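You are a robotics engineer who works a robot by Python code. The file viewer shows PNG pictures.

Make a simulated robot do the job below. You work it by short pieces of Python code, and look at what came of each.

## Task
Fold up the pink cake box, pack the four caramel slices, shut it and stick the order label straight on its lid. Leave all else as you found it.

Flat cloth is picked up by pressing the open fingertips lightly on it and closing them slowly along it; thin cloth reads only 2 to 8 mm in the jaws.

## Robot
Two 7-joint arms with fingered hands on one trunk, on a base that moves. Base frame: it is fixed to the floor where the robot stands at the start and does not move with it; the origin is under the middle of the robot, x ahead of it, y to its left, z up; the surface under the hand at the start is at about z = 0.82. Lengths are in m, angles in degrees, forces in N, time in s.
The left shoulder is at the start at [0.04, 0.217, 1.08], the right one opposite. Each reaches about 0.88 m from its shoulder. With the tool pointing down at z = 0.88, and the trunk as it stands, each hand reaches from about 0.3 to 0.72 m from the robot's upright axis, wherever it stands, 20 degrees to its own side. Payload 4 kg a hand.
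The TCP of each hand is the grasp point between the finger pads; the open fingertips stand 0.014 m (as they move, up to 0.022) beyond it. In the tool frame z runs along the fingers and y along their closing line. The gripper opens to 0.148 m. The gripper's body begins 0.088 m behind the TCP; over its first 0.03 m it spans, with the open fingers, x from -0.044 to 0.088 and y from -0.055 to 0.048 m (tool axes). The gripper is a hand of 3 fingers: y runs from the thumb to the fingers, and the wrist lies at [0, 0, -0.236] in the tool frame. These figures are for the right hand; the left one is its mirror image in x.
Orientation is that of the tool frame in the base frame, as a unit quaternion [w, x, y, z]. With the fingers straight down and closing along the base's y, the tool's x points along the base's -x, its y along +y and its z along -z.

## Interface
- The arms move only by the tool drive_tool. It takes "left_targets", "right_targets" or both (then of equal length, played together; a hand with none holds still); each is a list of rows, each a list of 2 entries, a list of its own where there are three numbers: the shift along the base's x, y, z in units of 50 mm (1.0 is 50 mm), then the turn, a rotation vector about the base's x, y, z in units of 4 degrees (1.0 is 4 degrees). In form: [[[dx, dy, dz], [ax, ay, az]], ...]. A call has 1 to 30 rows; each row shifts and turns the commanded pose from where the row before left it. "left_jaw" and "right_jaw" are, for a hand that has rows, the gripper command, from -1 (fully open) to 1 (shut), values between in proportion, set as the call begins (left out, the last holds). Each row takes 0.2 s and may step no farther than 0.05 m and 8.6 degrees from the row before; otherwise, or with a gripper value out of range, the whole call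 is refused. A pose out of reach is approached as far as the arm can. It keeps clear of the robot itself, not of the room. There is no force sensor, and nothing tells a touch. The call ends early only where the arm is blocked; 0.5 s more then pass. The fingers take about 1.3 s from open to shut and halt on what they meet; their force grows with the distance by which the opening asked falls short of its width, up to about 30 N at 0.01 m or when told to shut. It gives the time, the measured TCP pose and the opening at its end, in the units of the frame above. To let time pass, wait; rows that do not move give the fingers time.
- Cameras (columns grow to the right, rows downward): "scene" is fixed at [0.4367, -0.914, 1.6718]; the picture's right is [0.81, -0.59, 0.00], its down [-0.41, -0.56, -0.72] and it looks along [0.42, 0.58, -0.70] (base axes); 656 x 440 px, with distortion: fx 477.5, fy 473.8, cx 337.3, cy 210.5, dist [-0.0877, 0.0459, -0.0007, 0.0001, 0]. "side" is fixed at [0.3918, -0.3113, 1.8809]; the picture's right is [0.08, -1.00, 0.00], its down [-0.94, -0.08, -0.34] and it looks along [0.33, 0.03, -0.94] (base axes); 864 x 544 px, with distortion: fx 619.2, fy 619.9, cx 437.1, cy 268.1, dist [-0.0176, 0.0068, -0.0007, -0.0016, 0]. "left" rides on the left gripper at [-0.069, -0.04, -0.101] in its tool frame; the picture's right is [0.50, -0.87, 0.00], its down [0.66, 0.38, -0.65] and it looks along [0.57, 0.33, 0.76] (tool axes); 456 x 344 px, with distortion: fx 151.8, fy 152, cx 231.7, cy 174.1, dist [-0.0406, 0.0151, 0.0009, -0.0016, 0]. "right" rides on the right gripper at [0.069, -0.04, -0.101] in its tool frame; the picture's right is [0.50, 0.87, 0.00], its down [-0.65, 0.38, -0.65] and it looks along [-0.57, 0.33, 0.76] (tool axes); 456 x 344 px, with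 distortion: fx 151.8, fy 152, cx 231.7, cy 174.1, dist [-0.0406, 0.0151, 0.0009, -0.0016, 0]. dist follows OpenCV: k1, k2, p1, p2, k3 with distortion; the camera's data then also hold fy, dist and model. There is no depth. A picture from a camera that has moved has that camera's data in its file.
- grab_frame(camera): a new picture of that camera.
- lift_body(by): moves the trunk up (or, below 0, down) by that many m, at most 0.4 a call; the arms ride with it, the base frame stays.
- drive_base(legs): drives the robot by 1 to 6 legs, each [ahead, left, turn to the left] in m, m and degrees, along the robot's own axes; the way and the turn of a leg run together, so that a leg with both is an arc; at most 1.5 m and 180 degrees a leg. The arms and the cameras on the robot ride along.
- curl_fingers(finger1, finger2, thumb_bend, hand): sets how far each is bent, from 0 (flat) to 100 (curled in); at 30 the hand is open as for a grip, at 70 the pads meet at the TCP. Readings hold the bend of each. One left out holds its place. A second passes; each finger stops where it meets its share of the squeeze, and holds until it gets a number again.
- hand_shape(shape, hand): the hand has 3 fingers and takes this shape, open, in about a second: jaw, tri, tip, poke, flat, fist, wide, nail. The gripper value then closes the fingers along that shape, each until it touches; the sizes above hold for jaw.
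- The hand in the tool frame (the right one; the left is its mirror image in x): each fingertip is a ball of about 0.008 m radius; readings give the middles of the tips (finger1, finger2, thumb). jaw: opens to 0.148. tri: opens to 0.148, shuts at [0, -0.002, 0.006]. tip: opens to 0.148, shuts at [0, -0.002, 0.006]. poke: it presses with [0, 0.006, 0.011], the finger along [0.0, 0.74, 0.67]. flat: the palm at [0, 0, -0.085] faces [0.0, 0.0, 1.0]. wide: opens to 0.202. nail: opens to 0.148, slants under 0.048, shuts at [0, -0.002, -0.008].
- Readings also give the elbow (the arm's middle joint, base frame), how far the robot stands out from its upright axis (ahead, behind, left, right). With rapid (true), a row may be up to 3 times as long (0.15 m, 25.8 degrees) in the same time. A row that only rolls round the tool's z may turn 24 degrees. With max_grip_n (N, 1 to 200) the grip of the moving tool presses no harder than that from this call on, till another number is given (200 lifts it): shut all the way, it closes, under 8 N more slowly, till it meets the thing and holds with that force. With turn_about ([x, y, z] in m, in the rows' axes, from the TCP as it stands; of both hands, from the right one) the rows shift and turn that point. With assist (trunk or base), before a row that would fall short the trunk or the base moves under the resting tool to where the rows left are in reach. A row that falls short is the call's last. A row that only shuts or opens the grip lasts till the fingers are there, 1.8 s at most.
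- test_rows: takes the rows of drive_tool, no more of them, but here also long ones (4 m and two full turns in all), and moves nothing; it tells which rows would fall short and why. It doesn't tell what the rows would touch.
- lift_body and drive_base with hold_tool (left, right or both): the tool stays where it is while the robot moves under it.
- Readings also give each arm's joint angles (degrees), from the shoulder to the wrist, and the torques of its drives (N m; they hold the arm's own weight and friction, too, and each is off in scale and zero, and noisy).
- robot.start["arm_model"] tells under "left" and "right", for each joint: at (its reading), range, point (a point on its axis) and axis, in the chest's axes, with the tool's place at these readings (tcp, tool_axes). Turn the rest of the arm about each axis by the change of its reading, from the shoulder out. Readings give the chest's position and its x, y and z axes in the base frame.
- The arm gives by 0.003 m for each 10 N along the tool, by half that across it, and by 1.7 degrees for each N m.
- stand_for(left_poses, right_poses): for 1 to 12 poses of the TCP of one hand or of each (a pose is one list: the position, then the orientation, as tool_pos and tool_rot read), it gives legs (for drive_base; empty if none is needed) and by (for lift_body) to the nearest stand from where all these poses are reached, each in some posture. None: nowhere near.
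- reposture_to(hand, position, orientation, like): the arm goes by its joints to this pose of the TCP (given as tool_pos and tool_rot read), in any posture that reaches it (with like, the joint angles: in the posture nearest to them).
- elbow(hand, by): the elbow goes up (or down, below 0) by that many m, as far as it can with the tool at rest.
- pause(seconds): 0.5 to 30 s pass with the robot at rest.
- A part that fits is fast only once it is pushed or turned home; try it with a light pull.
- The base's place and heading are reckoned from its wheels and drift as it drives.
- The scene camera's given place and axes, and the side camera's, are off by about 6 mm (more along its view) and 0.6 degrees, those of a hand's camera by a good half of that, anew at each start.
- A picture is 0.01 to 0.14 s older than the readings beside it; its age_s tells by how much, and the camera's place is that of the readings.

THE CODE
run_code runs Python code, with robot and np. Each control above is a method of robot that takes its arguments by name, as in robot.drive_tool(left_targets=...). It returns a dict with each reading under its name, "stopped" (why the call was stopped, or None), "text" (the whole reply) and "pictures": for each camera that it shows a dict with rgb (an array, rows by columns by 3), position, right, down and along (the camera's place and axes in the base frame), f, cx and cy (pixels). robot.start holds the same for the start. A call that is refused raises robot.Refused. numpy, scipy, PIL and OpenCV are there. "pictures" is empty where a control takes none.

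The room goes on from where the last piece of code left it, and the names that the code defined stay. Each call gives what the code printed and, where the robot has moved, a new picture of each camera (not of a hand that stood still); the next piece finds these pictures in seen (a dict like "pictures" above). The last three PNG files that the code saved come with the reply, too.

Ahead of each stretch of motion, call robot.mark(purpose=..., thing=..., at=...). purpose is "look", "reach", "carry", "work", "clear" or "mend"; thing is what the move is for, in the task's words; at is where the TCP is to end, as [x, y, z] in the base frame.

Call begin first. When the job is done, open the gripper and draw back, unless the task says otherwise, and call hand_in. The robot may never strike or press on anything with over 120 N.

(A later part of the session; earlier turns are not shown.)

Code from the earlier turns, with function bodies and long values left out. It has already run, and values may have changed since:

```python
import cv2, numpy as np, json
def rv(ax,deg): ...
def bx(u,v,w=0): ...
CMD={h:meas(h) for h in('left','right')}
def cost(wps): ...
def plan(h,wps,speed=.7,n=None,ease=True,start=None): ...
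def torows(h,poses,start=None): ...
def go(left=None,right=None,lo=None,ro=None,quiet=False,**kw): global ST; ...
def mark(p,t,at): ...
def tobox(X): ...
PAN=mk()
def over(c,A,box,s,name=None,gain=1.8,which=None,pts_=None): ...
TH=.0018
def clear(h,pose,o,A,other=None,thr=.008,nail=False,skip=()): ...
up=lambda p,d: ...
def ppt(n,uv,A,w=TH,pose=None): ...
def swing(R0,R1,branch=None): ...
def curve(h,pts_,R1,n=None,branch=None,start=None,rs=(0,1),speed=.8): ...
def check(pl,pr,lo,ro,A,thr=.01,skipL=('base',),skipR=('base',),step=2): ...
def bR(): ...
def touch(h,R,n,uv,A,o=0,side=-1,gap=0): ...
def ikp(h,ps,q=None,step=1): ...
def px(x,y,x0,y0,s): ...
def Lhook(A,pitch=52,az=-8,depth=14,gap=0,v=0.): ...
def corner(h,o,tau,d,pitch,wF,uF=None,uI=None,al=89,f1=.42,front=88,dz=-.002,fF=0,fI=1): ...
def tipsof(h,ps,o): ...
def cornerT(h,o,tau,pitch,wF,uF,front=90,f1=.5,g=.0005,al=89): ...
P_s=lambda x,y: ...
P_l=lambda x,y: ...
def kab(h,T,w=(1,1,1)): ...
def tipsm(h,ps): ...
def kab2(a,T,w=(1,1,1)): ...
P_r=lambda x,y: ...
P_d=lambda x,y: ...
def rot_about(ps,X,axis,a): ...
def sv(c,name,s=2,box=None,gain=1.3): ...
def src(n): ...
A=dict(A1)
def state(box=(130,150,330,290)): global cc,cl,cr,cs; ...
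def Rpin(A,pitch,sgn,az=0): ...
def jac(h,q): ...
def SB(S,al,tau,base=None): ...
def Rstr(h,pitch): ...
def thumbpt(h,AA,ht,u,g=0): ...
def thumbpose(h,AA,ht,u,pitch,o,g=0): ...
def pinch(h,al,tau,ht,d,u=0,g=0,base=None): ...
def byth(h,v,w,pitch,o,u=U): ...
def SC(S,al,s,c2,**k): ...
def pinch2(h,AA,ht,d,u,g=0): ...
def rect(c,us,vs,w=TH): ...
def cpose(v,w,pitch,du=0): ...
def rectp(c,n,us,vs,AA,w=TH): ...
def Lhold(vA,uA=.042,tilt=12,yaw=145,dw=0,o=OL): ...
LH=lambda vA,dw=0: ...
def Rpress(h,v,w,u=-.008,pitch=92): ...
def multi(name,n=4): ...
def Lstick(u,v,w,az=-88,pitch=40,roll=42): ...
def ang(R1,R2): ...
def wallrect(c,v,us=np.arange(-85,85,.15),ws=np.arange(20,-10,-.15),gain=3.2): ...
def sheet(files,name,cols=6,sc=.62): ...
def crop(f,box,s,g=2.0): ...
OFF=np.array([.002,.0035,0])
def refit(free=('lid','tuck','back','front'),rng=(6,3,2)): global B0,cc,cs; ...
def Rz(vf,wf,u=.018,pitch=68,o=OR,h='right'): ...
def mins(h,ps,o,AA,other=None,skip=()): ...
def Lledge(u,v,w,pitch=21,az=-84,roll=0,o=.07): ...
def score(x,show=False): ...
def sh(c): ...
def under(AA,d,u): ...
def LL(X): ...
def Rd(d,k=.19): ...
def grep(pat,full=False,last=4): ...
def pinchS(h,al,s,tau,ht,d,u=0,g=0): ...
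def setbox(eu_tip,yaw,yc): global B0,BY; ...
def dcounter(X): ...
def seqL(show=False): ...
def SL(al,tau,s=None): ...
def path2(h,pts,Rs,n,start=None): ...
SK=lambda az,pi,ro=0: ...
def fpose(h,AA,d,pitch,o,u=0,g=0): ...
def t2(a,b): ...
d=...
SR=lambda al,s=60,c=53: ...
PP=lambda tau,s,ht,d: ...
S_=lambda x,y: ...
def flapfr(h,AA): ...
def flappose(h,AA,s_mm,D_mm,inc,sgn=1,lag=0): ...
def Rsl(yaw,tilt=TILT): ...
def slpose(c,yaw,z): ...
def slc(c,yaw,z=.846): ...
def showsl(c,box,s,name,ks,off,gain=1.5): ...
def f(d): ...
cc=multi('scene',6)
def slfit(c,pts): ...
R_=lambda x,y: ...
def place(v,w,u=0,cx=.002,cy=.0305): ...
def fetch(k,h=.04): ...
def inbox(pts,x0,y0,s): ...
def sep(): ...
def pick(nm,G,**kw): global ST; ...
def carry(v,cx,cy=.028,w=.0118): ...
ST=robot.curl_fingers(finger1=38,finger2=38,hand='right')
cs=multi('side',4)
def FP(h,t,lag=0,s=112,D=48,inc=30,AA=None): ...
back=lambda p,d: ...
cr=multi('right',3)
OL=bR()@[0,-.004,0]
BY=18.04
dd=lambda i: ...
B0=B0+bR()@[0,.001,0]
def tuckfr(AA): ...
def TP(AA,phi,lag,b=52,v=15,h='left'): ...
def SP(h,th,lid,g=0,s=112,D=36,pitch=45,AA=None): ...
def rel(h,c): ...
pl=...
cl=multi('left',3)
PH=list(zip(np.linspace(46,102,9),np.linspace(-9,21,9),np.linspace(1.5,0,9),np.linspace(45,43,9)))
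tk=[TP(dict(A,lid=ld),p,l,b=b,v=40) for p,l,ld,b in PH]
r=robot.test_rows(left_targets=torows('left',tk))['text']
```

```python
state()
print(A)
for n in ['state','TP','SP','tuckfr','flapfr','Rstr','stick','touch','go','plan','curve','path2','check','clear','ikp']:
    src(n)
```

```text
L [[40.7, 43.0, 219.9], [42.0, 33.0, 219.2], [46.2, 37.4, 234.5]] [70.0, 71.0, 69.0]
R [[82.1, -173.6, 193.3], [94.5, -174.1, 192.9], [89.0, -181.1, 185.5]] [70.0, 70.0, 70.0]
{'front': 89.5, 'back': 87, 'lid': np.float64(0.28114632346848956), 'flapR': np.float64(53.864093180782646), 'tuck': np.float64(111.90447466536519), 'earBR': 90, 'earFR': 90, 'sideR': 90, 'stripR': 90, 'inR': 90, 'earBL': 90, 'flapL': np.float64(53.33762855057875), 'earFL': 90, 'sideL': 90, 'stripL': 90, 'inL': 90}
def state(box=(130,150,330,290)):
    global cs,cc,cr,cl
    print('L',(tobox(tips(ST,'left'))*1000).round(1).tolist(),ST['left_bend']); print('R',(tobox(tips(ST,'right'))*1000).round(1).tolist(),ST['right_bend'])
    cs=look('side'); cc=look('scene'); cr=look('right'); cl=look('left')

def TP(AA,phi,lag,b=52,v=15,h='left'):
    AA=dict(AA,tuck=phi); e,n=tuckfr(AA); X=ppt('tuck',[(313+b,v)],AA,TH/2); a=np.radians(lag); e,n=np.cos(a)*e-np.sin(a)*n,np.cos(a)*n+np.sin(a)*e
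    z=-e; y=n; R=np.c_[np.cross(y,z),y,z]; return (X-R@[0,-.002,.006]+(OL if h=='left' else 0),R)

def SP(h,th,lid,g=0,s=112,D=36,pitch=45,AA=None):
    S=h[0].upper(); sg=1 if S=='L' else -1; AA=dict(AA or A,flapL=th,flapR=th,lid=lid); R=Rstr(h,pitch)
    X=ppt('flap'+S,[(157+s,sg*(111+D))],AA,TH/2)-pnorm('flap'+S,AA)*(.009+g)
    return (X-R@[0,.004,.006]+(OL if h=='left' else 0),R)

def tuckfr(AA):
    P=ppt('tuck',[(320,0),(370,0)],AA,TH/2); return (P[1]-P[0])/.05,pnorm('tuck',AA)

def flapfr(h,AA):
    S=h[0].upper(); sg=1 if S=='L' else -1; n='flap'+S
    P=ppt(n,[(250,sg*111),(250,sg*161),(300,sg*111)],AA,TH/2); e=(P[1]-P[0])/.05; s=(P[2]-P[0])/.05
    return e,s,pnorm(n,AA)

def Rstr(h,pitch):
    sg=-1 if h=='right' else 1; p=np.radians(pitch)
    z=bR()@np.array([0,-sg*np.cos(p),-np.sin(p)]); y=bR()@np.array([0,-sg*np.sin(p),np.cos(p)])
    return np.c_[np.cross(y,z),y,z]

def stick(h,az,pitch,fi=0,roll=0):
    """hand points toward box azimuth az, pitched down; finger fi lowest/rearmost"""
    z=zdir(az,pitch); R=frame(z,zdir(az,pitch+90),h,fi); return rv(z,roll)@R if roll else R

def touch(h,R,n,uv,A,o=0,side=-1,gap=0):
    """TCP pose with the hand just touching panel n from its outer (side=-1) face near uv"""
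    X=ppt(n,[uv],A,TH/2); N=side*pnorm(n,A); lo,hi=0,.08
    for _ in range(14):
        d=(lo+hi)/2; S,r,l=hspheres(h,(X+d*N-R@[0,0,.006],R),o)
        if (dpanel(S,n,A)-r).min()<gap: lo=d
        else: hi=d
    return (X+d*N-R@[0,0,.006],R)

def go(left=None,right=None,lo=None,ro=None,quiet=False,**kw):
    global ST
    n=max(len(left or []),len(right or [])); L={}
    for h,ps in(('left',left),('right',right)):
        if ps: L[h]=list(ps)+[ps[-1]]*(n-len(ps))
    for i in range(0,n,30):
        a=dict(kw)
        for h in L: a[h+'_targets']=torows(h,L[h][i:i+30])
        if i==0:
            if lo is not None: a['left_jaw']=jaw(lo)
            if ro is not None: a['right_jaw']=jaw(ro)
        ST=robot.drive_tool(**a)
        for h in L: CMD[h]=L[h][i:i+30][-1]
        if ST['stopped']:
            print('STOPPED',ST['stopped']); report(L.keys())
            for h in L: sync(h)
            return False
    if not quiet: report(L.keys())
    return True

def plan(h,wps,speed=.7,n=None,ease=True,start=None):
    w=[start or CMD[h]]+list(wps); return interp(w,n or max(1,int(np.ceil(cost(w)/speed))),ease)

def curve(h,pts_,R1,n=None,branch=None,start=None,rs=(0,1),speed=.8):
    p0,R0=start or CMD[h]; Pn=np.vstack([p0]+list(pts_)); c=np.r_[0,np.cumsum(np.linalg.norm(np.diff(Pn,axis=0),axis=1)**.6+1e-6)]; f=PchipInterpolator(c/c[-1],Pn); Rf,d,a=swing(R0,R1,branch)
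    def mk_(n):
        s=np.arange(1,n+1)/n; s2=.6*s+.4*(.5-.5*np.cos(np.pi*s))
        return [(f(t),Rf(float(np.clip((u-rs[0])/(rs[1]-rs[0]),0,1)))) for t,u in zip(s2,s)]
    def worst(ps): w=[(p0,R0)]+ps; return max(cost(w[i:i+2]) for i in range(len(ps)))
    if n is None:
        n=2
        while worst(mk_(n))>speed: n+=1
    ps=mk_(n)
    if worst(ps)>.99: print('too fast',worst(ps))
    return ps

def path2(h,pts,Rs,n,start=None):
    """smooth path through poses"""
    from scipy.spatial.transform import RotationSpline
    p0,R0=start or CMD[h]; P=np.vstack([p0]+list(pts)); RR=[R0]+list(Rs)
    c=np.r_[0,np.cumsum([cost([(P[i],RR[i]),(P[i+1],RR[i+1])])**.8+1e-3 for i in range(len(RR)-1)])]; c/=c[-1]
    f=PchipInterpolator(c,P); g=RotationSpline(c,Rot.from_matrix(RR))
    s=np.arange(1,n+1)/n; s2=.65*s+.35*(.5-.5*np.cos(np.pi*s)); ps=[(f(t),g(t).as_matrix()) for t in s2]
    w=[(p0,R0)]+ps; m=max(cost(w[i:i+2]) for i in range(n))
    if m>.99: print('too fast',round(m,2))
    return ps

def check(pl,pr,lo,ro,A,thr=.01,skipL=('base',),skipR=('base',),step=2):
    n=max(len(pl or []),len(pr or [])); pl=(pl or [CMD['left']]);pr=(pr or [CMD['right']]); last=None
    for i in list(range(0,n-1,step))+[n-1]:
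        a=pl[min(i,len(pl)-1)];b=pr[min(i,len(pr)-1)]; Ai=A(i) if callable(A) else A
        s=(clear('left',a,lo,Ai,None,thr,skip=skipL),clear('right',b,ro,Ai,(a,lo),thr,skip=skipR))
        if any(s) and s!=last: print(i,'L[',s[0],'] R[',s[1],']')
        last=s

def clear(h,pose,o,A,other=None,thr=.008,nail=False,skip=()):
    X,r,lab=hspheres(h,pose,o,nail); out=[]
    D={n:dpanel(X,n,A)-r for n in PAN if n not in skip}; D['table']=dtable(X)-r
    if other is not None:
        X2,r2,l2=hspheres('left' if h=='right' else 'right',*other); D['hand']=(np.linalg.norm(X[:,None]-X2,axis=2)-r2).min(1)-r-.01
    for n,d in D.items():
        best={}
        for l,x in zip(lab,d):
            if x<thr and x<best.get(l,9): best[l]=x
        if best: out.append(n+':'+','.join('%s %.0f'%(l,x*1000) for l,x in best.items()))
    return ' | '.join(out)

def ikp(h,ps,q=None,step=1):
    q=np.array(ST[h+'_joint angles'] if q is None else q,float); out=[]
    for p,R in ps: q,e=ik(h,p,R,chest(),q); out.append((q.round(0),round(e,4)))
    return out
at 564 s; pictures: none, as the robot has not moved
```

```python
A['tuck']=98
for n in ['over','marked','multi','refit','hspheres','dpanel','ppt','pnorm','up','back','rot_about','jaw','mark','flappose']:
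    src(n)
print(PAN)
over(cs,A,(220,150,540,430),3,'a.png',1.0)
over(cc,A,(100,90,330,330),4,'b.png',1.0)
```

```text
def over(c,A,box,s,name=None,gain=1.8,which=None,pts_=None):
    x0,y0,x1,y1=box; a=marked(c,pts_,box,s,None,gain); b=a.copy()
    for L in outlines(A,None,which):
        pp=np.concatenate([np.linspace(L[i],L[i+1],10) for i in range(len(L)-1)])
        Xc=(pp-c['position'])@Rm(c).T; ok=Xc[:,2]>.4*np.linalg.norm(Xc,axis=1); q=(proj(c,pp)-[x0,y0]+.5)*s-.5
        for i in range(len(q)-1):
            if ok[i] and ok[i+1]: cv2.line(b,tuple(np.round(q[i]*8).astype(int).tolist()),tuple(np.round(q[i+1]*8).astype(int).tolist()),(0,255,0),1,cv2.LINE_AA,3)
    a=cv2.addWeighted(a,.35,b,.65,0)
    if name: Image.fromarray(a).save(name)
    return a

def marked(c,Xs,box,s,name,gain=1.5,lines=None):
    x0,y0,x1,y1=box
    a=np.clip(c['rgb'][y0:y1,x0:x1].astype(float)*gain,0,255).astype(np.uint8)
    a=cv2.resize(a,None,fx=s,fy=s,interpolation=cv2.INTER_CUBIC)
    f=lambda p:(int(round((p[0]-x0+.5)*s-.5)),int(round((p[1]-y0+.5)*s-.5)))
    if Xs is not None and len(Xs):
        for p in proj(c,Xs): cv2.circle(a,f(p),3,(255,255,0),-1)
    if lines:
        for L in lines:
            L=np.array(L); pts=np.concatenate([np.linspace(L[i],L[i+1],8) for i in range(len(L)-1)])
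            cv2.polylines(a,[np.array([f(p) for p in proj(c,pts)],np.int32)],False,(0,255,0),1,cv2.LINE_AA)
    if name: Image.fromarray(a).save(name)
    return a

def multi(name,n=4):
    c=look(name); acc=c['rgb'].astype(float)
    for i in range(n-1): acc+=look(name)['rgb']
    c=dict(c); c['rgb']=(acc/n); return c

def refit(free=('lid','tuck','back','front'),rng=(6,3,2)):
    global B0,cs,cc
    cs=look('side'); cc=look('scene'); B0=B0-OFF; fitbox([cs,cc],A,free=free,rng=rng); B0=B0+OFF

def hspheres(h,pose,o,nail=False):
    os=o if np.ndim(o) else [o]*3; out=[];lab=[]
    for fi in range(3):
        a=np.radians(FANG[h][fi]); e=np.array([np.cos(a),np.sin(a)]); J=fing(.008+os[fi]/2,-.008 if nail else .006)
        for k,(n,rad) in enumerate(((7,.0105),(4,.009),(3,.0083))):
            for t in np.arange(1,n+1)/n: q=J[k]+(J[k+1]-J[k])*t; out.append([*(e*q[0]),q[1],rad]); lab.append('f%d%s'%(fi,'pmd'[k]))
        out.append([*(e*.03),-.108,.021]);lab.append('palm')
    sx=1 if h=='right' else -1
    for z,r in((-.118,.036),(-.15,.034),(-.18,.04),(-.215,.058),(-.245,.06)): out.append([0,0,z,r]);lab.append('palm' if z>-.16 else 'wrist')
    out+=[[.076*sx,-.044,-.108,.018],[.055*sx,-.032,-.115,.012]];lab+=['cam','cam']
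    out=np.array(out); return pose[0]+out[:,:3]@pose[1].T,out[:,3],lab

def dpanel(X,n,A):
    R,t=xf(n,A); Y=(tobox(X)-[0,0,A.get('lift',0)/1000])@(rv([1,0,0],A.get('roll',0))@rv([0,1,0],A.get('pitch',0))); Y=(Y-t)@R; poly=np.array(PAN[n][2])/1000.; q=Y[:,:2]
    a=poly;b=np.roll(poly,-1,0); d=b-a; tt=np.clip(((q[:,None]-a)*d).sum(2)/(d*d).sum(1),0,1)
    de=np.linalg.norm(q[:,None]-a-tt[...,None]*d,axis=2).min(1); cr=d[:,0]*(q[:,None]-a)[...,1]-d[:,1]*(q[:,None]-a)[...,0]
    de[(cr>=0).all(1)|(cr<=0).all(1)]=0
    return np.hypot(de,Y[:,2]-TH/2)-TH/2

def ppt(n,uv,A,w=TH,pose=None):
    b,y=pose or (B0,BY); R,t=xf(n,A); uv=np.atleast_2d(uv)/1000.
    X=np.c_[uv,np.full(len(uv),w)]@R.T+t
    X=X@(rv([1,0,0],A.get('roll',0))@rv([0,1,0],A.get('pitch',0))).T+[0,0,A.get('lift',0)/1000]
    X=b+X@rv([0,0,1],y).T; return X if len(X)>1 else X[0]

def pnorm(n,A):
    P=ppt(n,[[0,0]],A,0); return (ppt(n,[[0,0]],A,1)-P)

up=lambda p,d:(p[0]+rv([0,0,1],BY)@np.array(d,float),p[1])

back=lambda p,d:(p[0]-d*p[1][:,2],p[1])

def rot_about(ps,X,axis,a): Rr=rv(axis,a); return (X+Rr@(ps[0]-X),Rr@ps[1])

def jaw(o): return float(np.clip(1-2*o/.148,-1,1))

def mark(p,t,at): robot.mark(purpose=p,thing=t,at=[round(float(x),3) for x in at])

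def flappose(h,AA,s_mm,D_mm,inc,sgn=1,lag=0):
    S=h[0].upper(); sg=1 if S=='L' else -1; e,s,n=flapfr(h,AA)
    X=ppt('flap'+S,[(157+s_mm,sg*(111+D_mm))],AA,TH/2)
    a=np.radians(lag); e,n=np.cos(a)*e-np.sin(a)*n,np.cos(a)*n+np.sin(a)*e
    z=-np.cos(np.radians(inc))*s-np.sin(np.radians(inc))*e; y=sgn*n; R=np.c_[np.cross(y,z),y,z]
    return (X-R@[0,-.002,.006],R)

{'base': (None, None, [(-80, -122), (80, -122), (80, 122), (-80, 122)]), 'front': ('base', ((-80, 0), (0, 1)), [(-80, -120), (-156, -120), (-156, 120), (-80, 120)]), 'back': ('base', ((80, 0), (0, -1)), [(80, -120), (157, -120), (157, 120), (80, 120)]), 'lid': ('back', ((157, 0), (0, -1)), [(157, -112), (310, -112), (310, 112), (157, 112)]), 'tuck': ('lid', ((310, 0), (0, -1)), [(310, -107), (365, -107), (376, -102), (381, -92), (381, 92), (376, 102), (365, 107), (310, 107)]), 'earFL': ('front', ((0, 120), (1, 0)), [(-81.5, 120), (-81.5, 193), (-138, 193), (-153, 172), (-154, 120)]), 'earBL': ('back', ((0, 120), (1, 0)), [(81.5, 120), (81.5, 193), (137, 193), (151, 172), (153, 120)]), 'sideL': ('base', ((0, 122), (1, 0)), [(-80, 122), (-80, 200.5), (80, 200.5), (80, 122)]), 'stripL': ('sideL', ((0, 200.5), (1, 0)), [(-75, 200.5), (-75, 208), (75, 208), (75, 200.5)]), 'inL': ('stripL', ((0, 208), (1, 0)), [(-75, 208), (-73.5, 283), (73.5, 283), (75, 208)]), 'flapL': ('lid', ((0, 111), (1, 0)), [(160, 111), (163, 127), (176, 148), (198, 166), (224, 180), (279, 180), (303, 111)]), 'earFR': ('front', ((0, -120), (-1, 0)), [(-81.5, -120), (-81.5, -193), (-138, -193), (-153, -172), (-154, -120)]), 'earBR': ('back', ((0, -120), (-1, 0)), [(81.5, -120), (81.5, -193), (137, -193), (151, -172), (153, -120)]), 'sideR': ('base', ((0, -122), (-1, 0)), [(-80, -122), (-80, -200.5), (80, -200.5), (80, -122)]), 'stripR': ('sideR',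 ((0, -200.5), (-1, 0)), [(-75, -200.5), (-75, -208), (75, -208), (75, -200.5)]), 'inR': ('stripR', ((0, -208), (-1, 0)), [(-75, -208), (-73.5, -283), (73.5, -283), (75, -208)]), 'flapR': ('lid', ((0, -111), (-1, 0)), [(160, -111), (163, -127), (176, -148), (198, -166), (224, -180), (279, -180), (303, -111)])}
at 564 s; pictures: a.png, b.png
```

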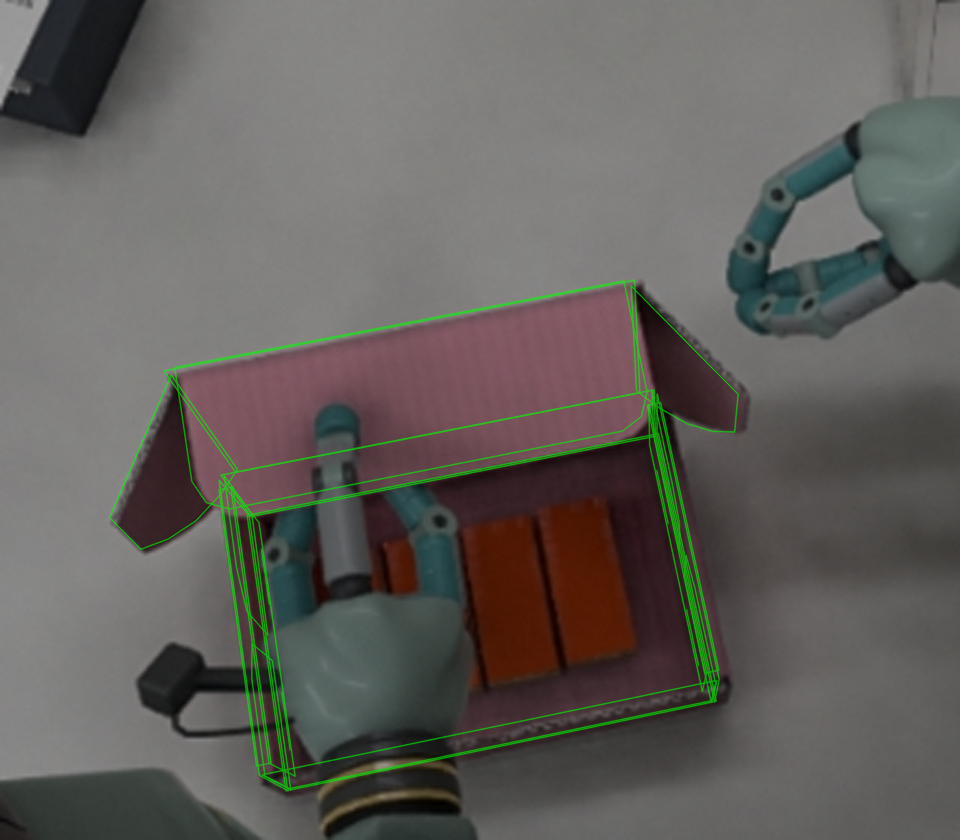

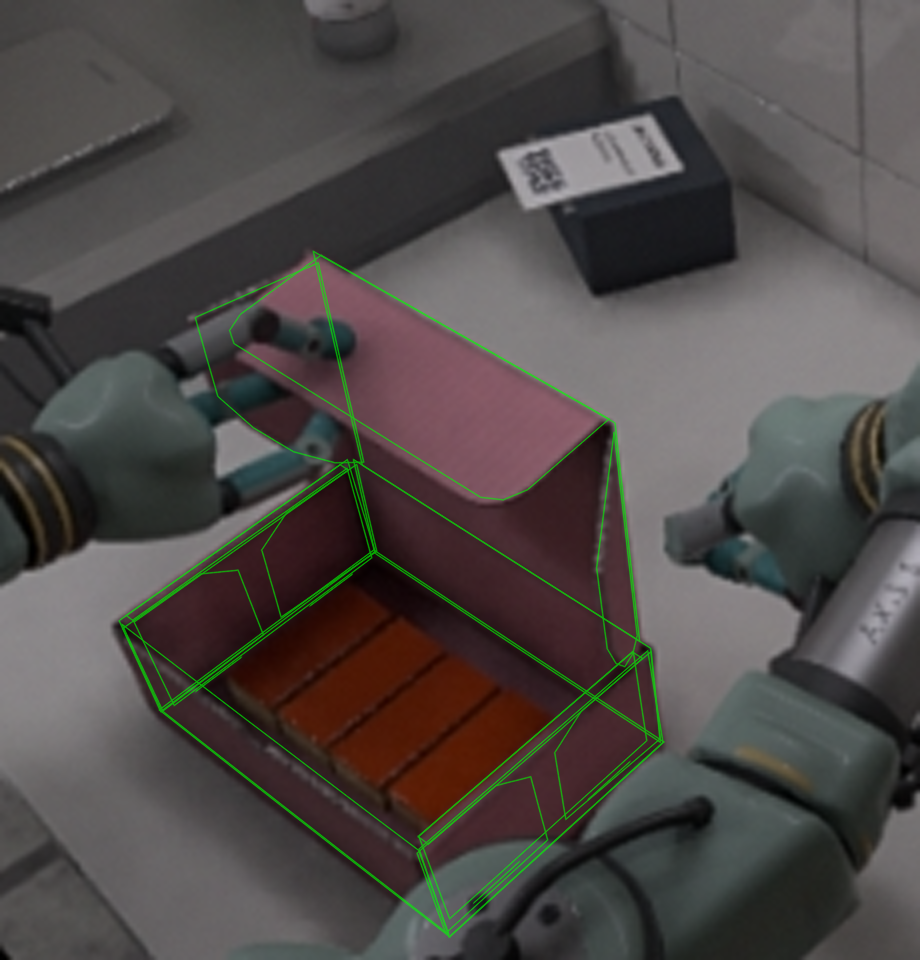

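```python
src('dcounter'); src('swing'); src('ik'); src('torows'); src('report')
def Rstr2(h,pitch,flip=False,az=0):
    R=Rstr(h,pitch)
    if flip: R=R@np.diag([-1,-1,1.])
    return rv([0,0,1],az)@R
def SP2(h,th,lid,R,g=0,s=112,D=36,AA=None):
    S=h[0].upper(); sg=1 if S=='L' else -1; AA=dict(AA or A,flapL=th,flapR=th,lid=lid)
    p=touch(h,R,'flap'+S,(157+s,sg*(111+D)),AA,0,-1,g)
    return (p[0]+(OL if h=='left' else 0),R)
print('cur',tobox(CMD['left'][0]), CMD['left'][1].round(2), ST['left_joint angles'],ST['right_joint angles'])
for phi,lag in((98,20),(80,12),(65,6),(52,0)):
    p=TP(A,phi,lag,b=44,v=40); print(phi,(tobox(p[0]-OL)*1000).round(1),ikp('left',[p]))
for flip,pitch,az in((False,45,0),(True,30,0),(True,30,20),(True,25,30),(True,35,20)):
    R=Rstr2('left',pitch,flip,az)
    rel=[TP(A,phi,lag,b=44,v=40) for phi,lag in((80,12),(65,6),(52,0))]
    a=back(rel[-1],.05)
    tgt=SP2('left',53,0,R,.02)
    ps=rel+[a]+curve('left',[tgt[0]],R,start=a)
    ps+=[SP2('left',100,l,R) for l in(0,20,40,58)]
    q=ikp('left',ps)
    print(flip,pitch,az,len(ps),'maxerr',max(e for _,e in q)); print('  ',q[-5][0],q[-4][0],q[-1][0])
```

```text
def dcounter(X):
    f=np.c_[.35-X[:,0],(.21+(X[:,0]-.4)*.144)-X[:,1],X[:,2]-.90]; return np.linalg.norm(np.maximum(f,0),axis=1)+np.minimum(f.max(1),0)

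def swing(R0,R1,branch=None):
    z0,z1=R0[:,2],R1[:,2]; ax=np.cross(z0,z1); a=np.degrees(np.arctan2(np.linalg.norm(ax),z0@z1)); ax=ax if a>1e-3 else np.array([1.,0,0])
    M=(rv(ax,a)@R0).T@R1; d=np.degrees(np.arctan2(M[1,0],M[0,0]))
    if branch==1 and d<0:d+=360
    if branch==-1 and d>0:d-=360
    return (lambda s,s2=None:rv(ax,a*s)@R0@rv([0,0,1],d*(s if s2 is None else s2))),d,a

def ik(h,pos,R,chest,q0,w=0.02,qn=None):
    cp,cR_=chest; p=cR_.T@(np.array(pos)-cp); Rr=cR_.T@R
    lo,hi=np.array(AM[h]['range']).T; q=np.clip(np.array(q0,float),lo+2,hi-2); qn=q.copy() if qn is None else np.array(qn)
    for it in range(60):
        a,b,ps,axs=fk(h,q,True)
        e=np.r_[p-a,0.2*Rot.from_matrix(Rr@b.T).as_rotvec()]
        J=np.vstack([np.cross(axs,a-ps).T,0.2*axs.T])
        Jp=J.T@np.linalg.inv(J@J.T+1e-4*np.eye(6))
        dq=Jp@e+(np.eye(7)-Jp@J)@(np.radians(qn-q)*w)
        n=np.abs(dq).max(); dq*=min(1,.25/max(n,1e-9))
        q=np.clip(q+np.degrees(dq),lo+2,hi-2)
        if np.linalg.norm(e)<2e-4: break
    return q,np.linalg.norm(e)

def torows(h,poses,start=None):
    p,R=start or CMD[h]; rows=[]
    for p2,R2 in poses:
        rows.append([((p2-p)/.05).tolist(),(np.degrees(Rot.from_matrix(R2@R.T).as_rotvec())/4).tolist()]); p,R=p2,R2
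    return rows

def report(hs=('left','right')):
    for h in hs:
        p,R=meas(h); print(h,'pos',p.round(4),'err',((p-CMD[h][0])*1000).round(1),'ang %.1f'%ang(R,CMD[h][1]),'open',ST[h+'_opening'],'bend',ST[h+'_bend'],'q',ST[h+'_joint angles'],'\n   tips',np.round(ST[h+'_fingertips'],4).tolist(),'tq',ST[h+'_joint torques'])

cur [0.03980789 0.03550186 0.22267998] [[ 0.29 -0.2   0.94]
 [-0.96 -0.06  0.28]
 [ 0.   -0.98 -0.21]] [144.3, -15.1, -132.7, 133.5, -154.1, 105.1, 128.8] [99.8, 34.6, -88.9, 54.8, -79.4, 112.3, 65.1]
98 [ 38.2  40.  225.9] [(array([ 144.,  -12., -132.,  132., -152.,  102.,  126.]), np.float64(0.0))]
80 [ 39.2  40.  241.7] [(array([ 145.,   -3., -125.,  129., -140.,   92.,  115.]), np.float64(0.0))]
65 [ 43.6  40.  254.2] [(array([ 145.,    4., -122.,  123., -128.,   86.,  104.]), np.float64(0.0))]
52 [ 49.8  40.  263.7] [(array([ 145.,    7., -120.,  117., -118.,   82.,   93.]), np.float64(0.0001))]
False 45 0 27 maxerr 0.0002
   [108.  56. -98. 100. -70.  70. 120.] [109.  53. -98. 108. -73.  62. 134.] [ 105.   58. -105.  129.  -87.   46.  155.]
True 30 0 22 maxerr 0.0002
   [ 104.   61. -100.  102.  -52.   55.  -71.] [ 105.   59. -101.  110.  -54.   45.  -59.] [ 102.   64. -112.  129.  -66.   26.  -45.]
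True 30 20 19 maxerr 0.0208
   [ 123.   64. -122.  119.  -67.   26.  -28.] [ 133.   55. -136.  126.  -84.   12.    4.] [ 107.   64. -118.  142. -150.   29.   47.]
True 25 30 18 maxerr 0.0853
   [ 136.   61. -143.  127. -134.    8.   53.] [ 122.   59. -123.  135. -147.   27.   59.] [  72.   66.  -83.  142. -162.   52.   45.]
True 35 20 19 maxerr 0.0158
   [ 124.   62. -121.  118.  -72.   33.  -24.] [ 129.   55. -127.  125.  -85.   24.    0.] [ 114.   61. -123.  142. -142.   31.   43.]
at 564 s; pictures: none, as the robot has not moved
```

```python
RL=Rstr2('left',32,True,-5); RR=Rstr2('right',45)
A2=dict(A,tuck=52)
rel=[TP(A,phi,lag,b=b,v=40) for phi,lag,b in((80,12,45),(65,6,48),(54,0,56))]
a=back(rel[-1],.04)
tgt=SP2('left',53,0,RL,.015)
mid=bx([[0.0,0.13,0.275]])[0] if np.ndim(bx([[0.0,0.13,0.275]]))>1 else bx([0.0,0.13,0.275])
mid2=np.array(bx([0.045,0.185,0.225])).reshape(3)
Rf,d,aa=swing(a[1],RL); print(d,aa)
pl=path2('left',[p for p,_ in rel]+[a[0],mid,mid2,tgt[0]],[r for _,r in rel]+[a[1],Rf(.45),Rf(.85),RL],22)
for i,p in enumerate(pl): print(i,(tobox(p[0]-OL)*1000).round(0),end='; ')
print()
check([(p-OL,R) for p,R in pl[5:]],None,.02,0,A2,thr=.012,step=1)
for l in(0,20,40,50,58,62):
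    AA=dict(A2,lid=l,flapL=100,flapR=100)
    L=SP2('left',100,l,RL); Rr=SP2('right',100,l,RR)
    print(l,(tobox(L[0]-OL)*1000).round(0),(tobox(Rr[0])*1000).round(0),'| L',clear('left',(L[0]-OL,L[1]),0,AA,None,.012),'| R',clear('right',Rr,0,AA,None,.012))
print(robot.test_rows(left_targets=torows('left',pl))['text'])
```

```text
Traceback (most recent call last):
  File "code349", line 6, in <module>
    mid=bx([[0.0,0.13,0.275]])[0] if np.ndim(bx([[0.0,0.13,0.275]]))>1 else bx([0.0,0.13,0.275])
                                             ~~^^^^^^^^^^^^^^^^^^^^
TypeError: bx() missing 1 required positional argument: 'v'
at 564 s; pictures: none, as the robot has not moved
```

```python
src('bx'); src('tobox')
def BX(u,v,w): return B0+bR()@np.array([u,v,w])/1000.
print(tobox(BX(10,20,30)))
mid=BX(0,130,285); mid2=BX(45,190,235)
Rf,d,aa=swing(a[1],RL); print(d,aa)
pl=path2('left',[p for p,_ in rel]+[a[0],mid,mid2,tgt[0]],[r for _,r in rel]+[a[1],Rf(.45),Rf(.85),RL],22)
for i,p in enumerate(pl): print(i,(tobox(p[0]-OL)*1000).round(0),end='; ')
print()
check([(p-OL,R) for p,R in pl[5:]],None,.02,0,A2,thr=.012,step=1)
for l in(0,20,40,50,58,62):
    AA=dict(A2,lid=l,flapL=100,flapR=100)
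    L=SP2('left',100,l,RL); Rr=SP2('right',100,l,RR)
    print(l,(tobox(L[0]-OL)*1000).round(0),(tobox(Rr[0])*1000).round(0),'| L',clear('left',(L[0]-OL,L[1]),0,AA,None,.012),'| R',clear('right',Rr,0,AA,None,.012))
print(robot.test_rows(left_targets=torows('left',pl))['text'])
```

```text
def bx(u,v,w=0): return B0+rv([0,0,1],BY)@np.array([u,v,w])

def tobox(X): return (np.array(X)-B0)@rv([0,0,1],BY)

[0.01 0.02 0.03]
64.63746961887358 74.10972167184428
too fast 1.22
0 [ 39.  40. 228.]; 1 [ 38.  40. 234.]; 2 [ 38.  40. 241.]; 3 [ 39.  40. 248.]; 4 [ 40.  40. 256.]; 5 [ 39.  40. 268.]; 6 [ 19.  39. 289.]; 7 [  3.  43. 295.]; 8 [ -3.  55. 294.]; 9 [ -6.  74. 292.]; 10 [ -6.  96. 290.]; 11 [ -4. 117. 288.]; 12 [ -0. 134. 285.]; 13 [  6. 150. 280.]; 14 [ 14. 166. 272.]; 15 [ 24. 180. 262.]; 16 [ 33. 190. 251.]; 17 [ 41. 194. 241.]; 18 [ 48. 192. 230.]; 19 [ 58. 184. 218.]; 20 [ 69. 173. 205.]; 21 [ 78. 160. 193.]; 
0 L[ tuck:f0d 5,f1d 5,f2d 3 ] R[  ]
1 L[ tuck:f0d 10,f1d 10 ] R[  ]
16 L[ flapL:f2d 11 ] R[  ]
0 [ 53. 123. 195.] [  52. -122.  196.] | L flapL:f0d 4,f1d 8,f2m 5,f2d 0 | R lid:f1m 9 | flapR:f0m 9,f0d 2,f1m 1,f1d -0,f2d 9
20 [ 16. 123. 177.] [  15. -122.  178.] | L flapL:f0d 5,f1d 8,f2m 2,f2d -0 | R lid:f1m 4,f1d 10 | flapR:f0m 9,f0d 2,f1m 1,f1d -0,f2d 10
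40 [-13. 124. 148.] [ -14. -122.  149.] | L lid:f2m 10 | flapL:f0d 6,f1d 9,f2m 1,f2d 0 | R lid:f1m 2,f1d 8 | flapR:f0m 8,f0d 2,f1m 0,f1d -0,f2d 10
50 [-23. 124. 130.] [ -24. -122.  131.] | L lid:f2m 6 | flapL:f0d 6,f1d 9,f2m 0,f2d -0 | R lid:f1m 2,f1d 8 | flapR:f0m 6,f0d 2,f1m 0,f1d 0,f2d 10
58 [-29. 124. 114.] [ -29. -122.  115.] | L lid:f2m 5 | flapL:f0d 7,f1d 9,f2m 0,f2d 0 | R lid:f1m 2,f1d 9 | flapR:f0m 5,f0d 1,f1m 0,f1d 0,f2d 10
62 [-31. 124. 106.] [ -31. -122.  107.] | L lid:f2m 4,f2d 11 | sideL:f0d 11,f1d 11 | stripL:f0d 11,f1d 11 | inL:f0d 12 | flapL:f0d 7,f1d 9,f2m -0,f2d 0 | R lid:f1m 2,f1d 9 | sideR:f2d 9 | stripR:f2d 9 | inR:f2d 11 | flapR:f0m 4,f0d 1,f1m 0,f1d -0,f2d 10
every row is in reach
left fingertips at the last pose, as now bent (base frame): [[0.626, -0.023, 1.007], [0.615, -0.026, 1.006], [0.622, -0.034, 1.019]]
at 566 s; pictures: scene, side
```

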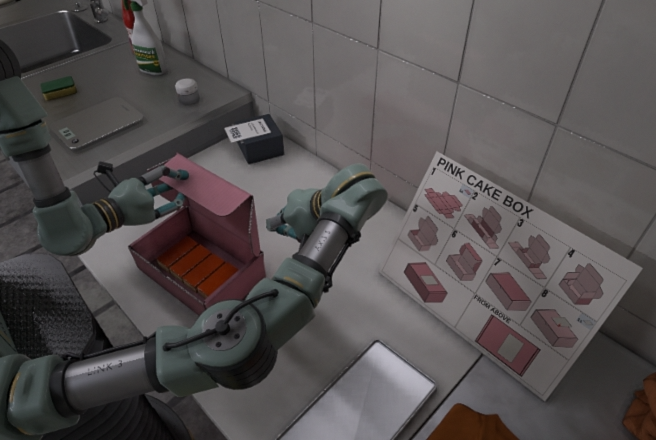

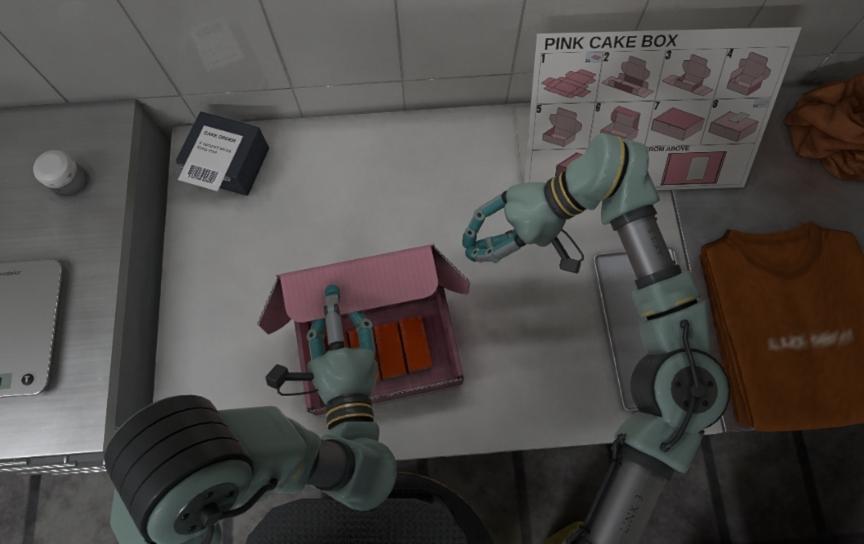

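```python
RL=Rstr2('left',22,True,-5); RR=Rstr2('right',35)
rel=[TP(A,phi,lag,b=b,v=v) for phi,lag,b,v in((78,12,46,40),(56,2,54,42))]
a=up(back(rel[-1],.036),(0,.012,0))
pl1=path2('left',[p for p,_ in rel]+[a[0]],[r for _,r in rel]+[a[1]],9)
tgt=SP2('left',53,0,RL,.02)
Rf,d,aa=swing(a[1],RL); print(d,aa)
pl2=path2('left',[BX(2,125,285),BX(42,195,232),tgt[0]],[Rf(.4),Rf(.8),RL],17,start=a)
check([(p-OL,R) for p,R in pl1[-2:]+pl2],None,.02,0,A2,thr=.012,step=1)
check([(p-OL,R) for p,R in pl2[4:]],None,.0,0,A2,thr=.015,step=1)
t=robot.test_rows(left_targets=torows('left',pl1+pl2))['text']; print(t)
for l in(0,30,58):
    AA=dict(A2,lid=l,flapL=100,flapR=100)
    L=SP2('left',100,l,RL); Rr=SP2('right',100,l,RR)
    print(l,'| L',clear('left',(L[0]-OL,L[1]),0,AA,None,.012),'| R',clear('right',Rr,0,AA,None,.012), ikp('left',pl1+pl2+[L])[-1], ikp('right',[Rr])[-1])
if 'every row' in t and max(cost([x,y]) for x,y in zip(([CMD['left']]+pl1+pl2)[:-1],pl1+pl2))<.99:
    mark('clear','tuck of the cake box',a[0])
    if go(pl1,None,lo=.022):
        mark('reach','side flaps of the cake box lid',tgt[0])
        pr=plan('right',[SP2('right',53,0,RR,.02)],n=17)
        go(pl2,pr,lo=0,ro=0,max_grip_n=20)
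state()
```

```text
58.278927475759716 80.13852248797322
0 L[ tuck:f0d 5,f1d 5,f2d 5 ] R[  ]
every row is in reach
left fingertips at the last pose, as now bent (base frame): [[0.627, -0.02, 1.006], [0.616, -0.023, 1.005], [0.623, -0.029, 1.02]]
0 | L flapL:f0d 2,f1d 6,f2m 8,f2d -0 | R lid:f1m 10 | flapR:f0m 12,f0d 2,f1m 4,f1d 0,f2d 8 (array([ 101.,   59., -102.,  106.,  -37.,   47.,  -81.]), np.float64(0.0)) (array([ 92.,  41., -79.,  75., -70.,  95.,  84.]), np.float64(0.0))
30 | L flapL:f0d 4,f1d 7,f2m 5,f2d -0 | R lid:f1m 5,f1d 10 | flapR:f0m 11,f0d 2,f1m 3,f1d -0,f2d 9 (array([ 100.,   63., -105.,  118.,  -39.,   36.,  -76.]), np.float64(0.0)) (array([ 87.,  49., -78.,  91., -69.,  87.,  91.]), np.float64(0.0))
58 | L lid:f2m 8 | flapL:f0d 5,f1d 7,f2m 4,f2d -0 | R lid:f1m 5,f1d 10 | flapR:f0m 8,f0d 1,f1m 3,f1d -0,f2d 9 (array([  94.,   65., -107.,  124.,  -40.,   29.,  -79.]), np.float64(0.0)) (array([ 81.,  54., -78.,  98., -69.,  80.,  91.]), np.float64(0.0))
left pos [ 0.5838 -0.1436  1.1085] err [-2.8 -1.6  0.1] ang 0.1 open 0.0232 bend [64.0, 64.0, 64.0] q [151.2, 8.3, -115.8, 123.6, -116.0, 86.1, 95.0] 
   tips [[-0.0154, 0.0095, 0.006], [0.0173, 0.0093, 0.0056], [0.0002, -0.0196, 0.0064]] tq [9.31, 3.64, 2.99, -2.85, -0.2, -0.03, -0.08]
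left pos [ 0.6216 -0.0183  1.0121] err [-0.3 -1.2  0.7] ang 0.3 open 0.0 bend [71.0, 71.0, 70.0] q [101.4, 61.0, -101.2, 99.3, -37.7, 56.5, -87.8] 
   tips [[-0.0053, 0.0035, 0.0064], [0.0056, 0.0036, 0.0059], [0.0005, -0.0048, 0.007]] tq [12.81, -1.15, 7.01, 1.17, 0.86, -0.26, -0.07]
right pos [ 0.7166 -0.3315  1.013 ] err [-2.2 -0.4  0.6] ang 0.4 open 0.0001 bend [70.0, 70.0, 70.0] q [94.5, 38.0, -83.1, 58.5, -72.3, 107.5, 68.4] 
   tips [[0.0063, 0.0042, 0.0064], [-0.0048, 0.0034, 0.0063], [-0.0003, -0.0044, 0.0055]] tq [15.52, -0.55, 3.81, 0.77, 0.69, 0.15, 0.04]
L [[85.2, 153.6, 187.5], [74.4, 155.1, 187.5], [79.1, 150.5, 194.9]] [71.0, 71.0, 70.0]
R [[76.2, -160.9, 193.7], [87.3, -161.5, 193.2], [82.8, -166.6, 187.2]] [70.0, 70.0, 70.0]
at 575 s; pictures: scene, right, left, side
```

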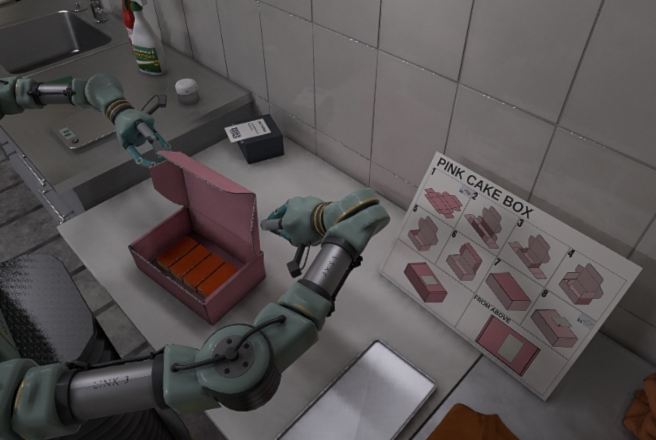

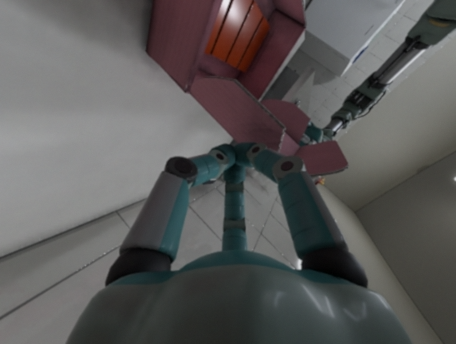

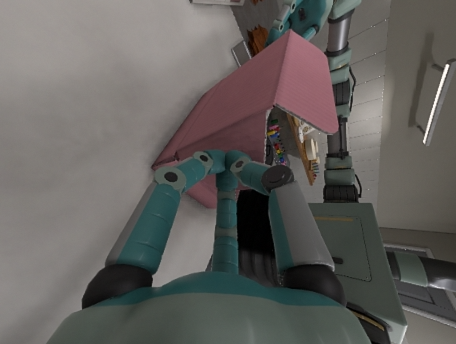

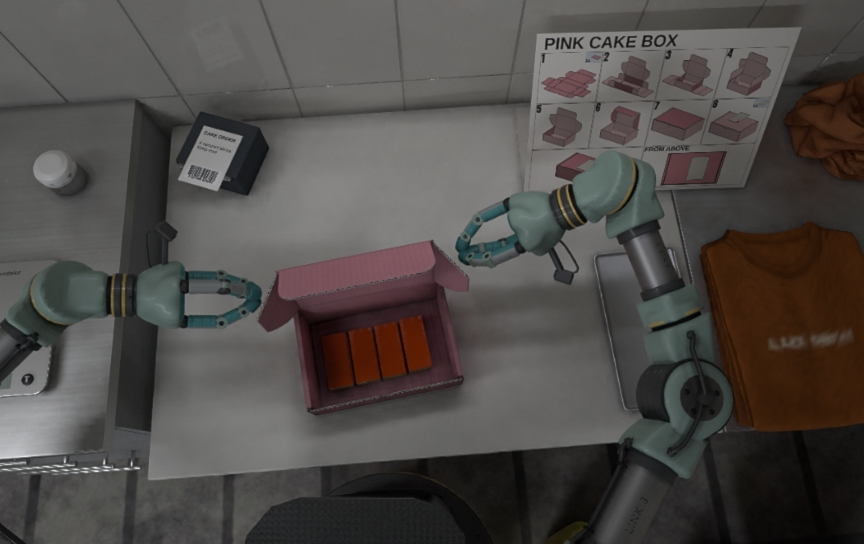

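```python
A.update(tuck=55,lid=-2)
refit(free=('lid','tuck','flapL','flapR','back'))
print(A,B0,BY)
B0=B0-OFF
over(cs,A,(220,170,540,430),3,'a.png',1.2)
over(cc,A,(100,110,330,330),4,'b.png',1.2)
B0=B0+OFF
```

```text
fit 780 rms 0.78 [ 0.5872 -0.1964 16.536  -0.7145 40.0052 54.1144 52.9171 85.8993] ('lid', 'tuck', 'flapL', 'flapR', 'back')
{'front': 89.5, 'back': np.float64(85.89928258762605), 'lid': np.float64(-0.7145266816332024), 'flapR': np.float64(52.91713163971432), 'tuck': np.float64(40.00515537441351), 'earBR': 90, 'earFR': 90, 'sideR': 90, 'stripR': 90, 'inR': 90, 'earBL': 90, 'flapL': np.float64(54.114436125090215), 'earFL': 90, 'sideL': 90, 'stripL': 90, 'inL': 90} [ 0.58921124 -0.19292439  0.819     ] 16.535952280856574
at 578 s; pictures: a.png, b.png
```

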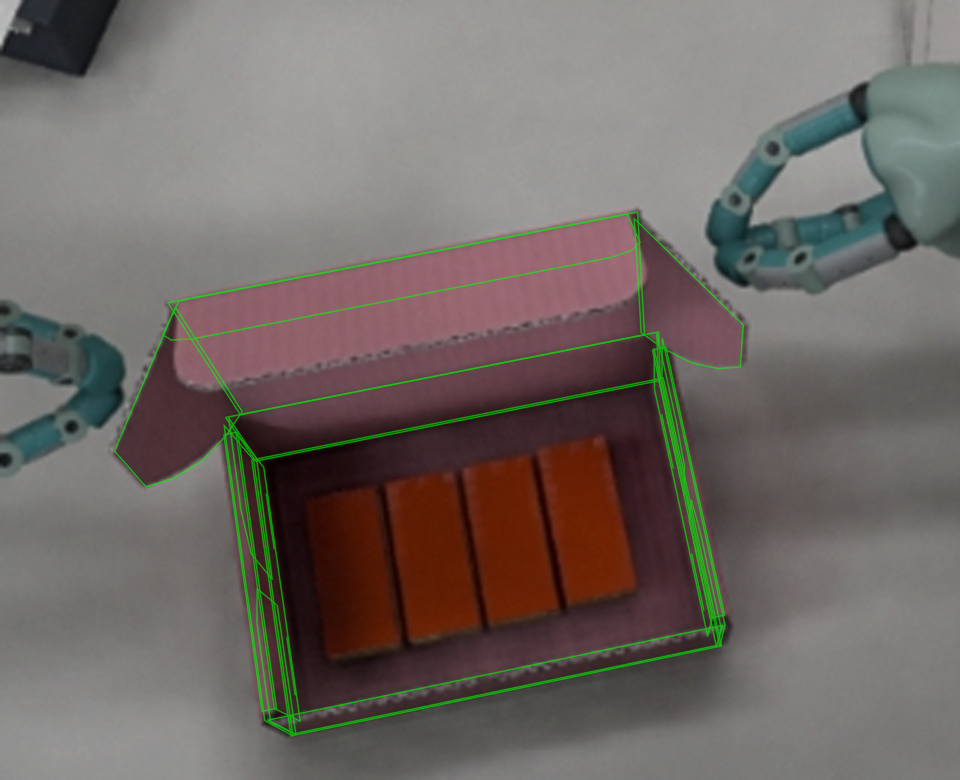

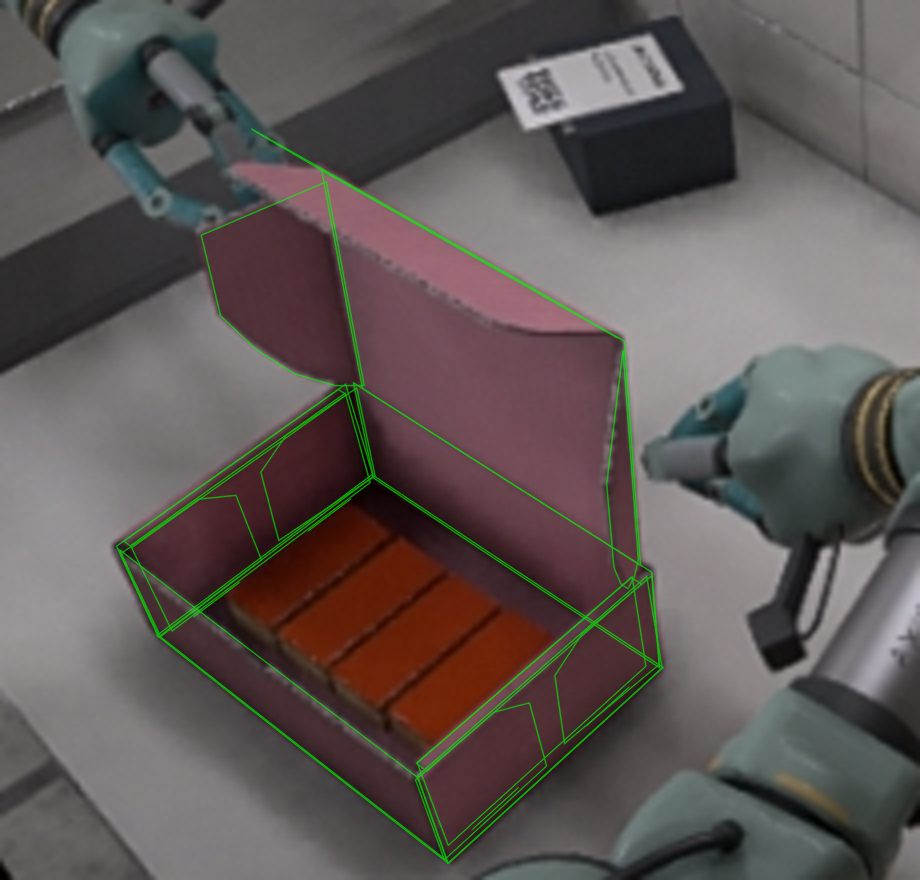

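```python
A['tuck']=63
l0=-0.7
def SQ(th,lid,g=0,s=109,D=42):
    return SP2('left',th,lid,RL,g,s,D),SP2('right',th,lid,RR,g,s,D)
w=[SQ(53,l0,.002,111),SQ(66,l0+.5,0,110.5),SQ(80,l0+1.5,0,110),SQ(93,l0+3,0,109),SQ(104,l0+6,0,107.5)]
pl=path2('left',[x[0][0] for x in w],[RL]*5,14); pr=path2('right',[x[1][0] for x in w],[RR]*5,14)
for x in w: print((tobox(x[0][0]-OL)*1000).round(1),(tobox(x[1][0])*1000).round(1))
mark('work','side flaps of the cake box lid',pr[-1][0])
go(pl,pr)
state()
A.update(lid=l0+6,flapL=100,flapR=100)
B0=B0-OFF
over(cs,A,(220,170,540,430),3,'a.png',1.2)
over(cc,A,(100,110,330,330),4,'b.png',1.2)
B0=B0+OFF
```

```text
[ 70.3 153.1 192.7] [  74.  -158.   193.5]
[ 61.  144.8 192.6] [  61.3 -146.   193.8]
[ 53.2 135.9 192. ] [  52.7 -135.7  193.2]
[ 46.9 126.5 190.2] [  46.4 -125.5  191.4]
[ 40.1 118.1 186.5] [  39.3 -118.5  187.7]
left pos [ 0.5956 -0.0731  1.0055] err [ 0.3 -1.  -0. ] ang 0.2 open 0.0 bend [71.0, 71.0, 70.0] q [101.6, 60.0, -102.1, 110.8, -38.7, 42.7, -76.9] 
   tips [[-0.0053, 0.0035, 0.0064], [0.0057, 0.0041, 0.0067], [0.0005, -0.0048, 0.007]] tq [11.55, -2.21, 6.5, 1.4, 0.7, -0.44, -0.13]
right pos [ 0.6607 -0.2963  1.0079] err [ 0.1 -1.   1.2] ang 0.4 open 0.0001 bend [70.0, 70.0, 70.0] q [92.3, 44.4, -80.8, 81.1, -67.3, 91.1, 86.5] 
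   tips [[0.0063, 0.0042, 0.0064], [-0.0054, 0.0035, 0.0057], [-0.0003, -0.0044, 0.0055]] tq [13.69, -1.46, 4.32, 1.32, 0.82, 0.08, 0.04]
L [[45.1, 108.0, 180.9], [34.2, 108.9, 180.2], [39.0, 104.8, 188.3]] [71.0, 71.0, 70.0]
R [[32.8, -111.8, 188.7], [44.5, -112.8, 188.5], [39.4, -117.5, 182.1]] [70.0, 70.0, 70.0]
at 581 s; pictures: scene, right, left, side, a.png, b.png
```

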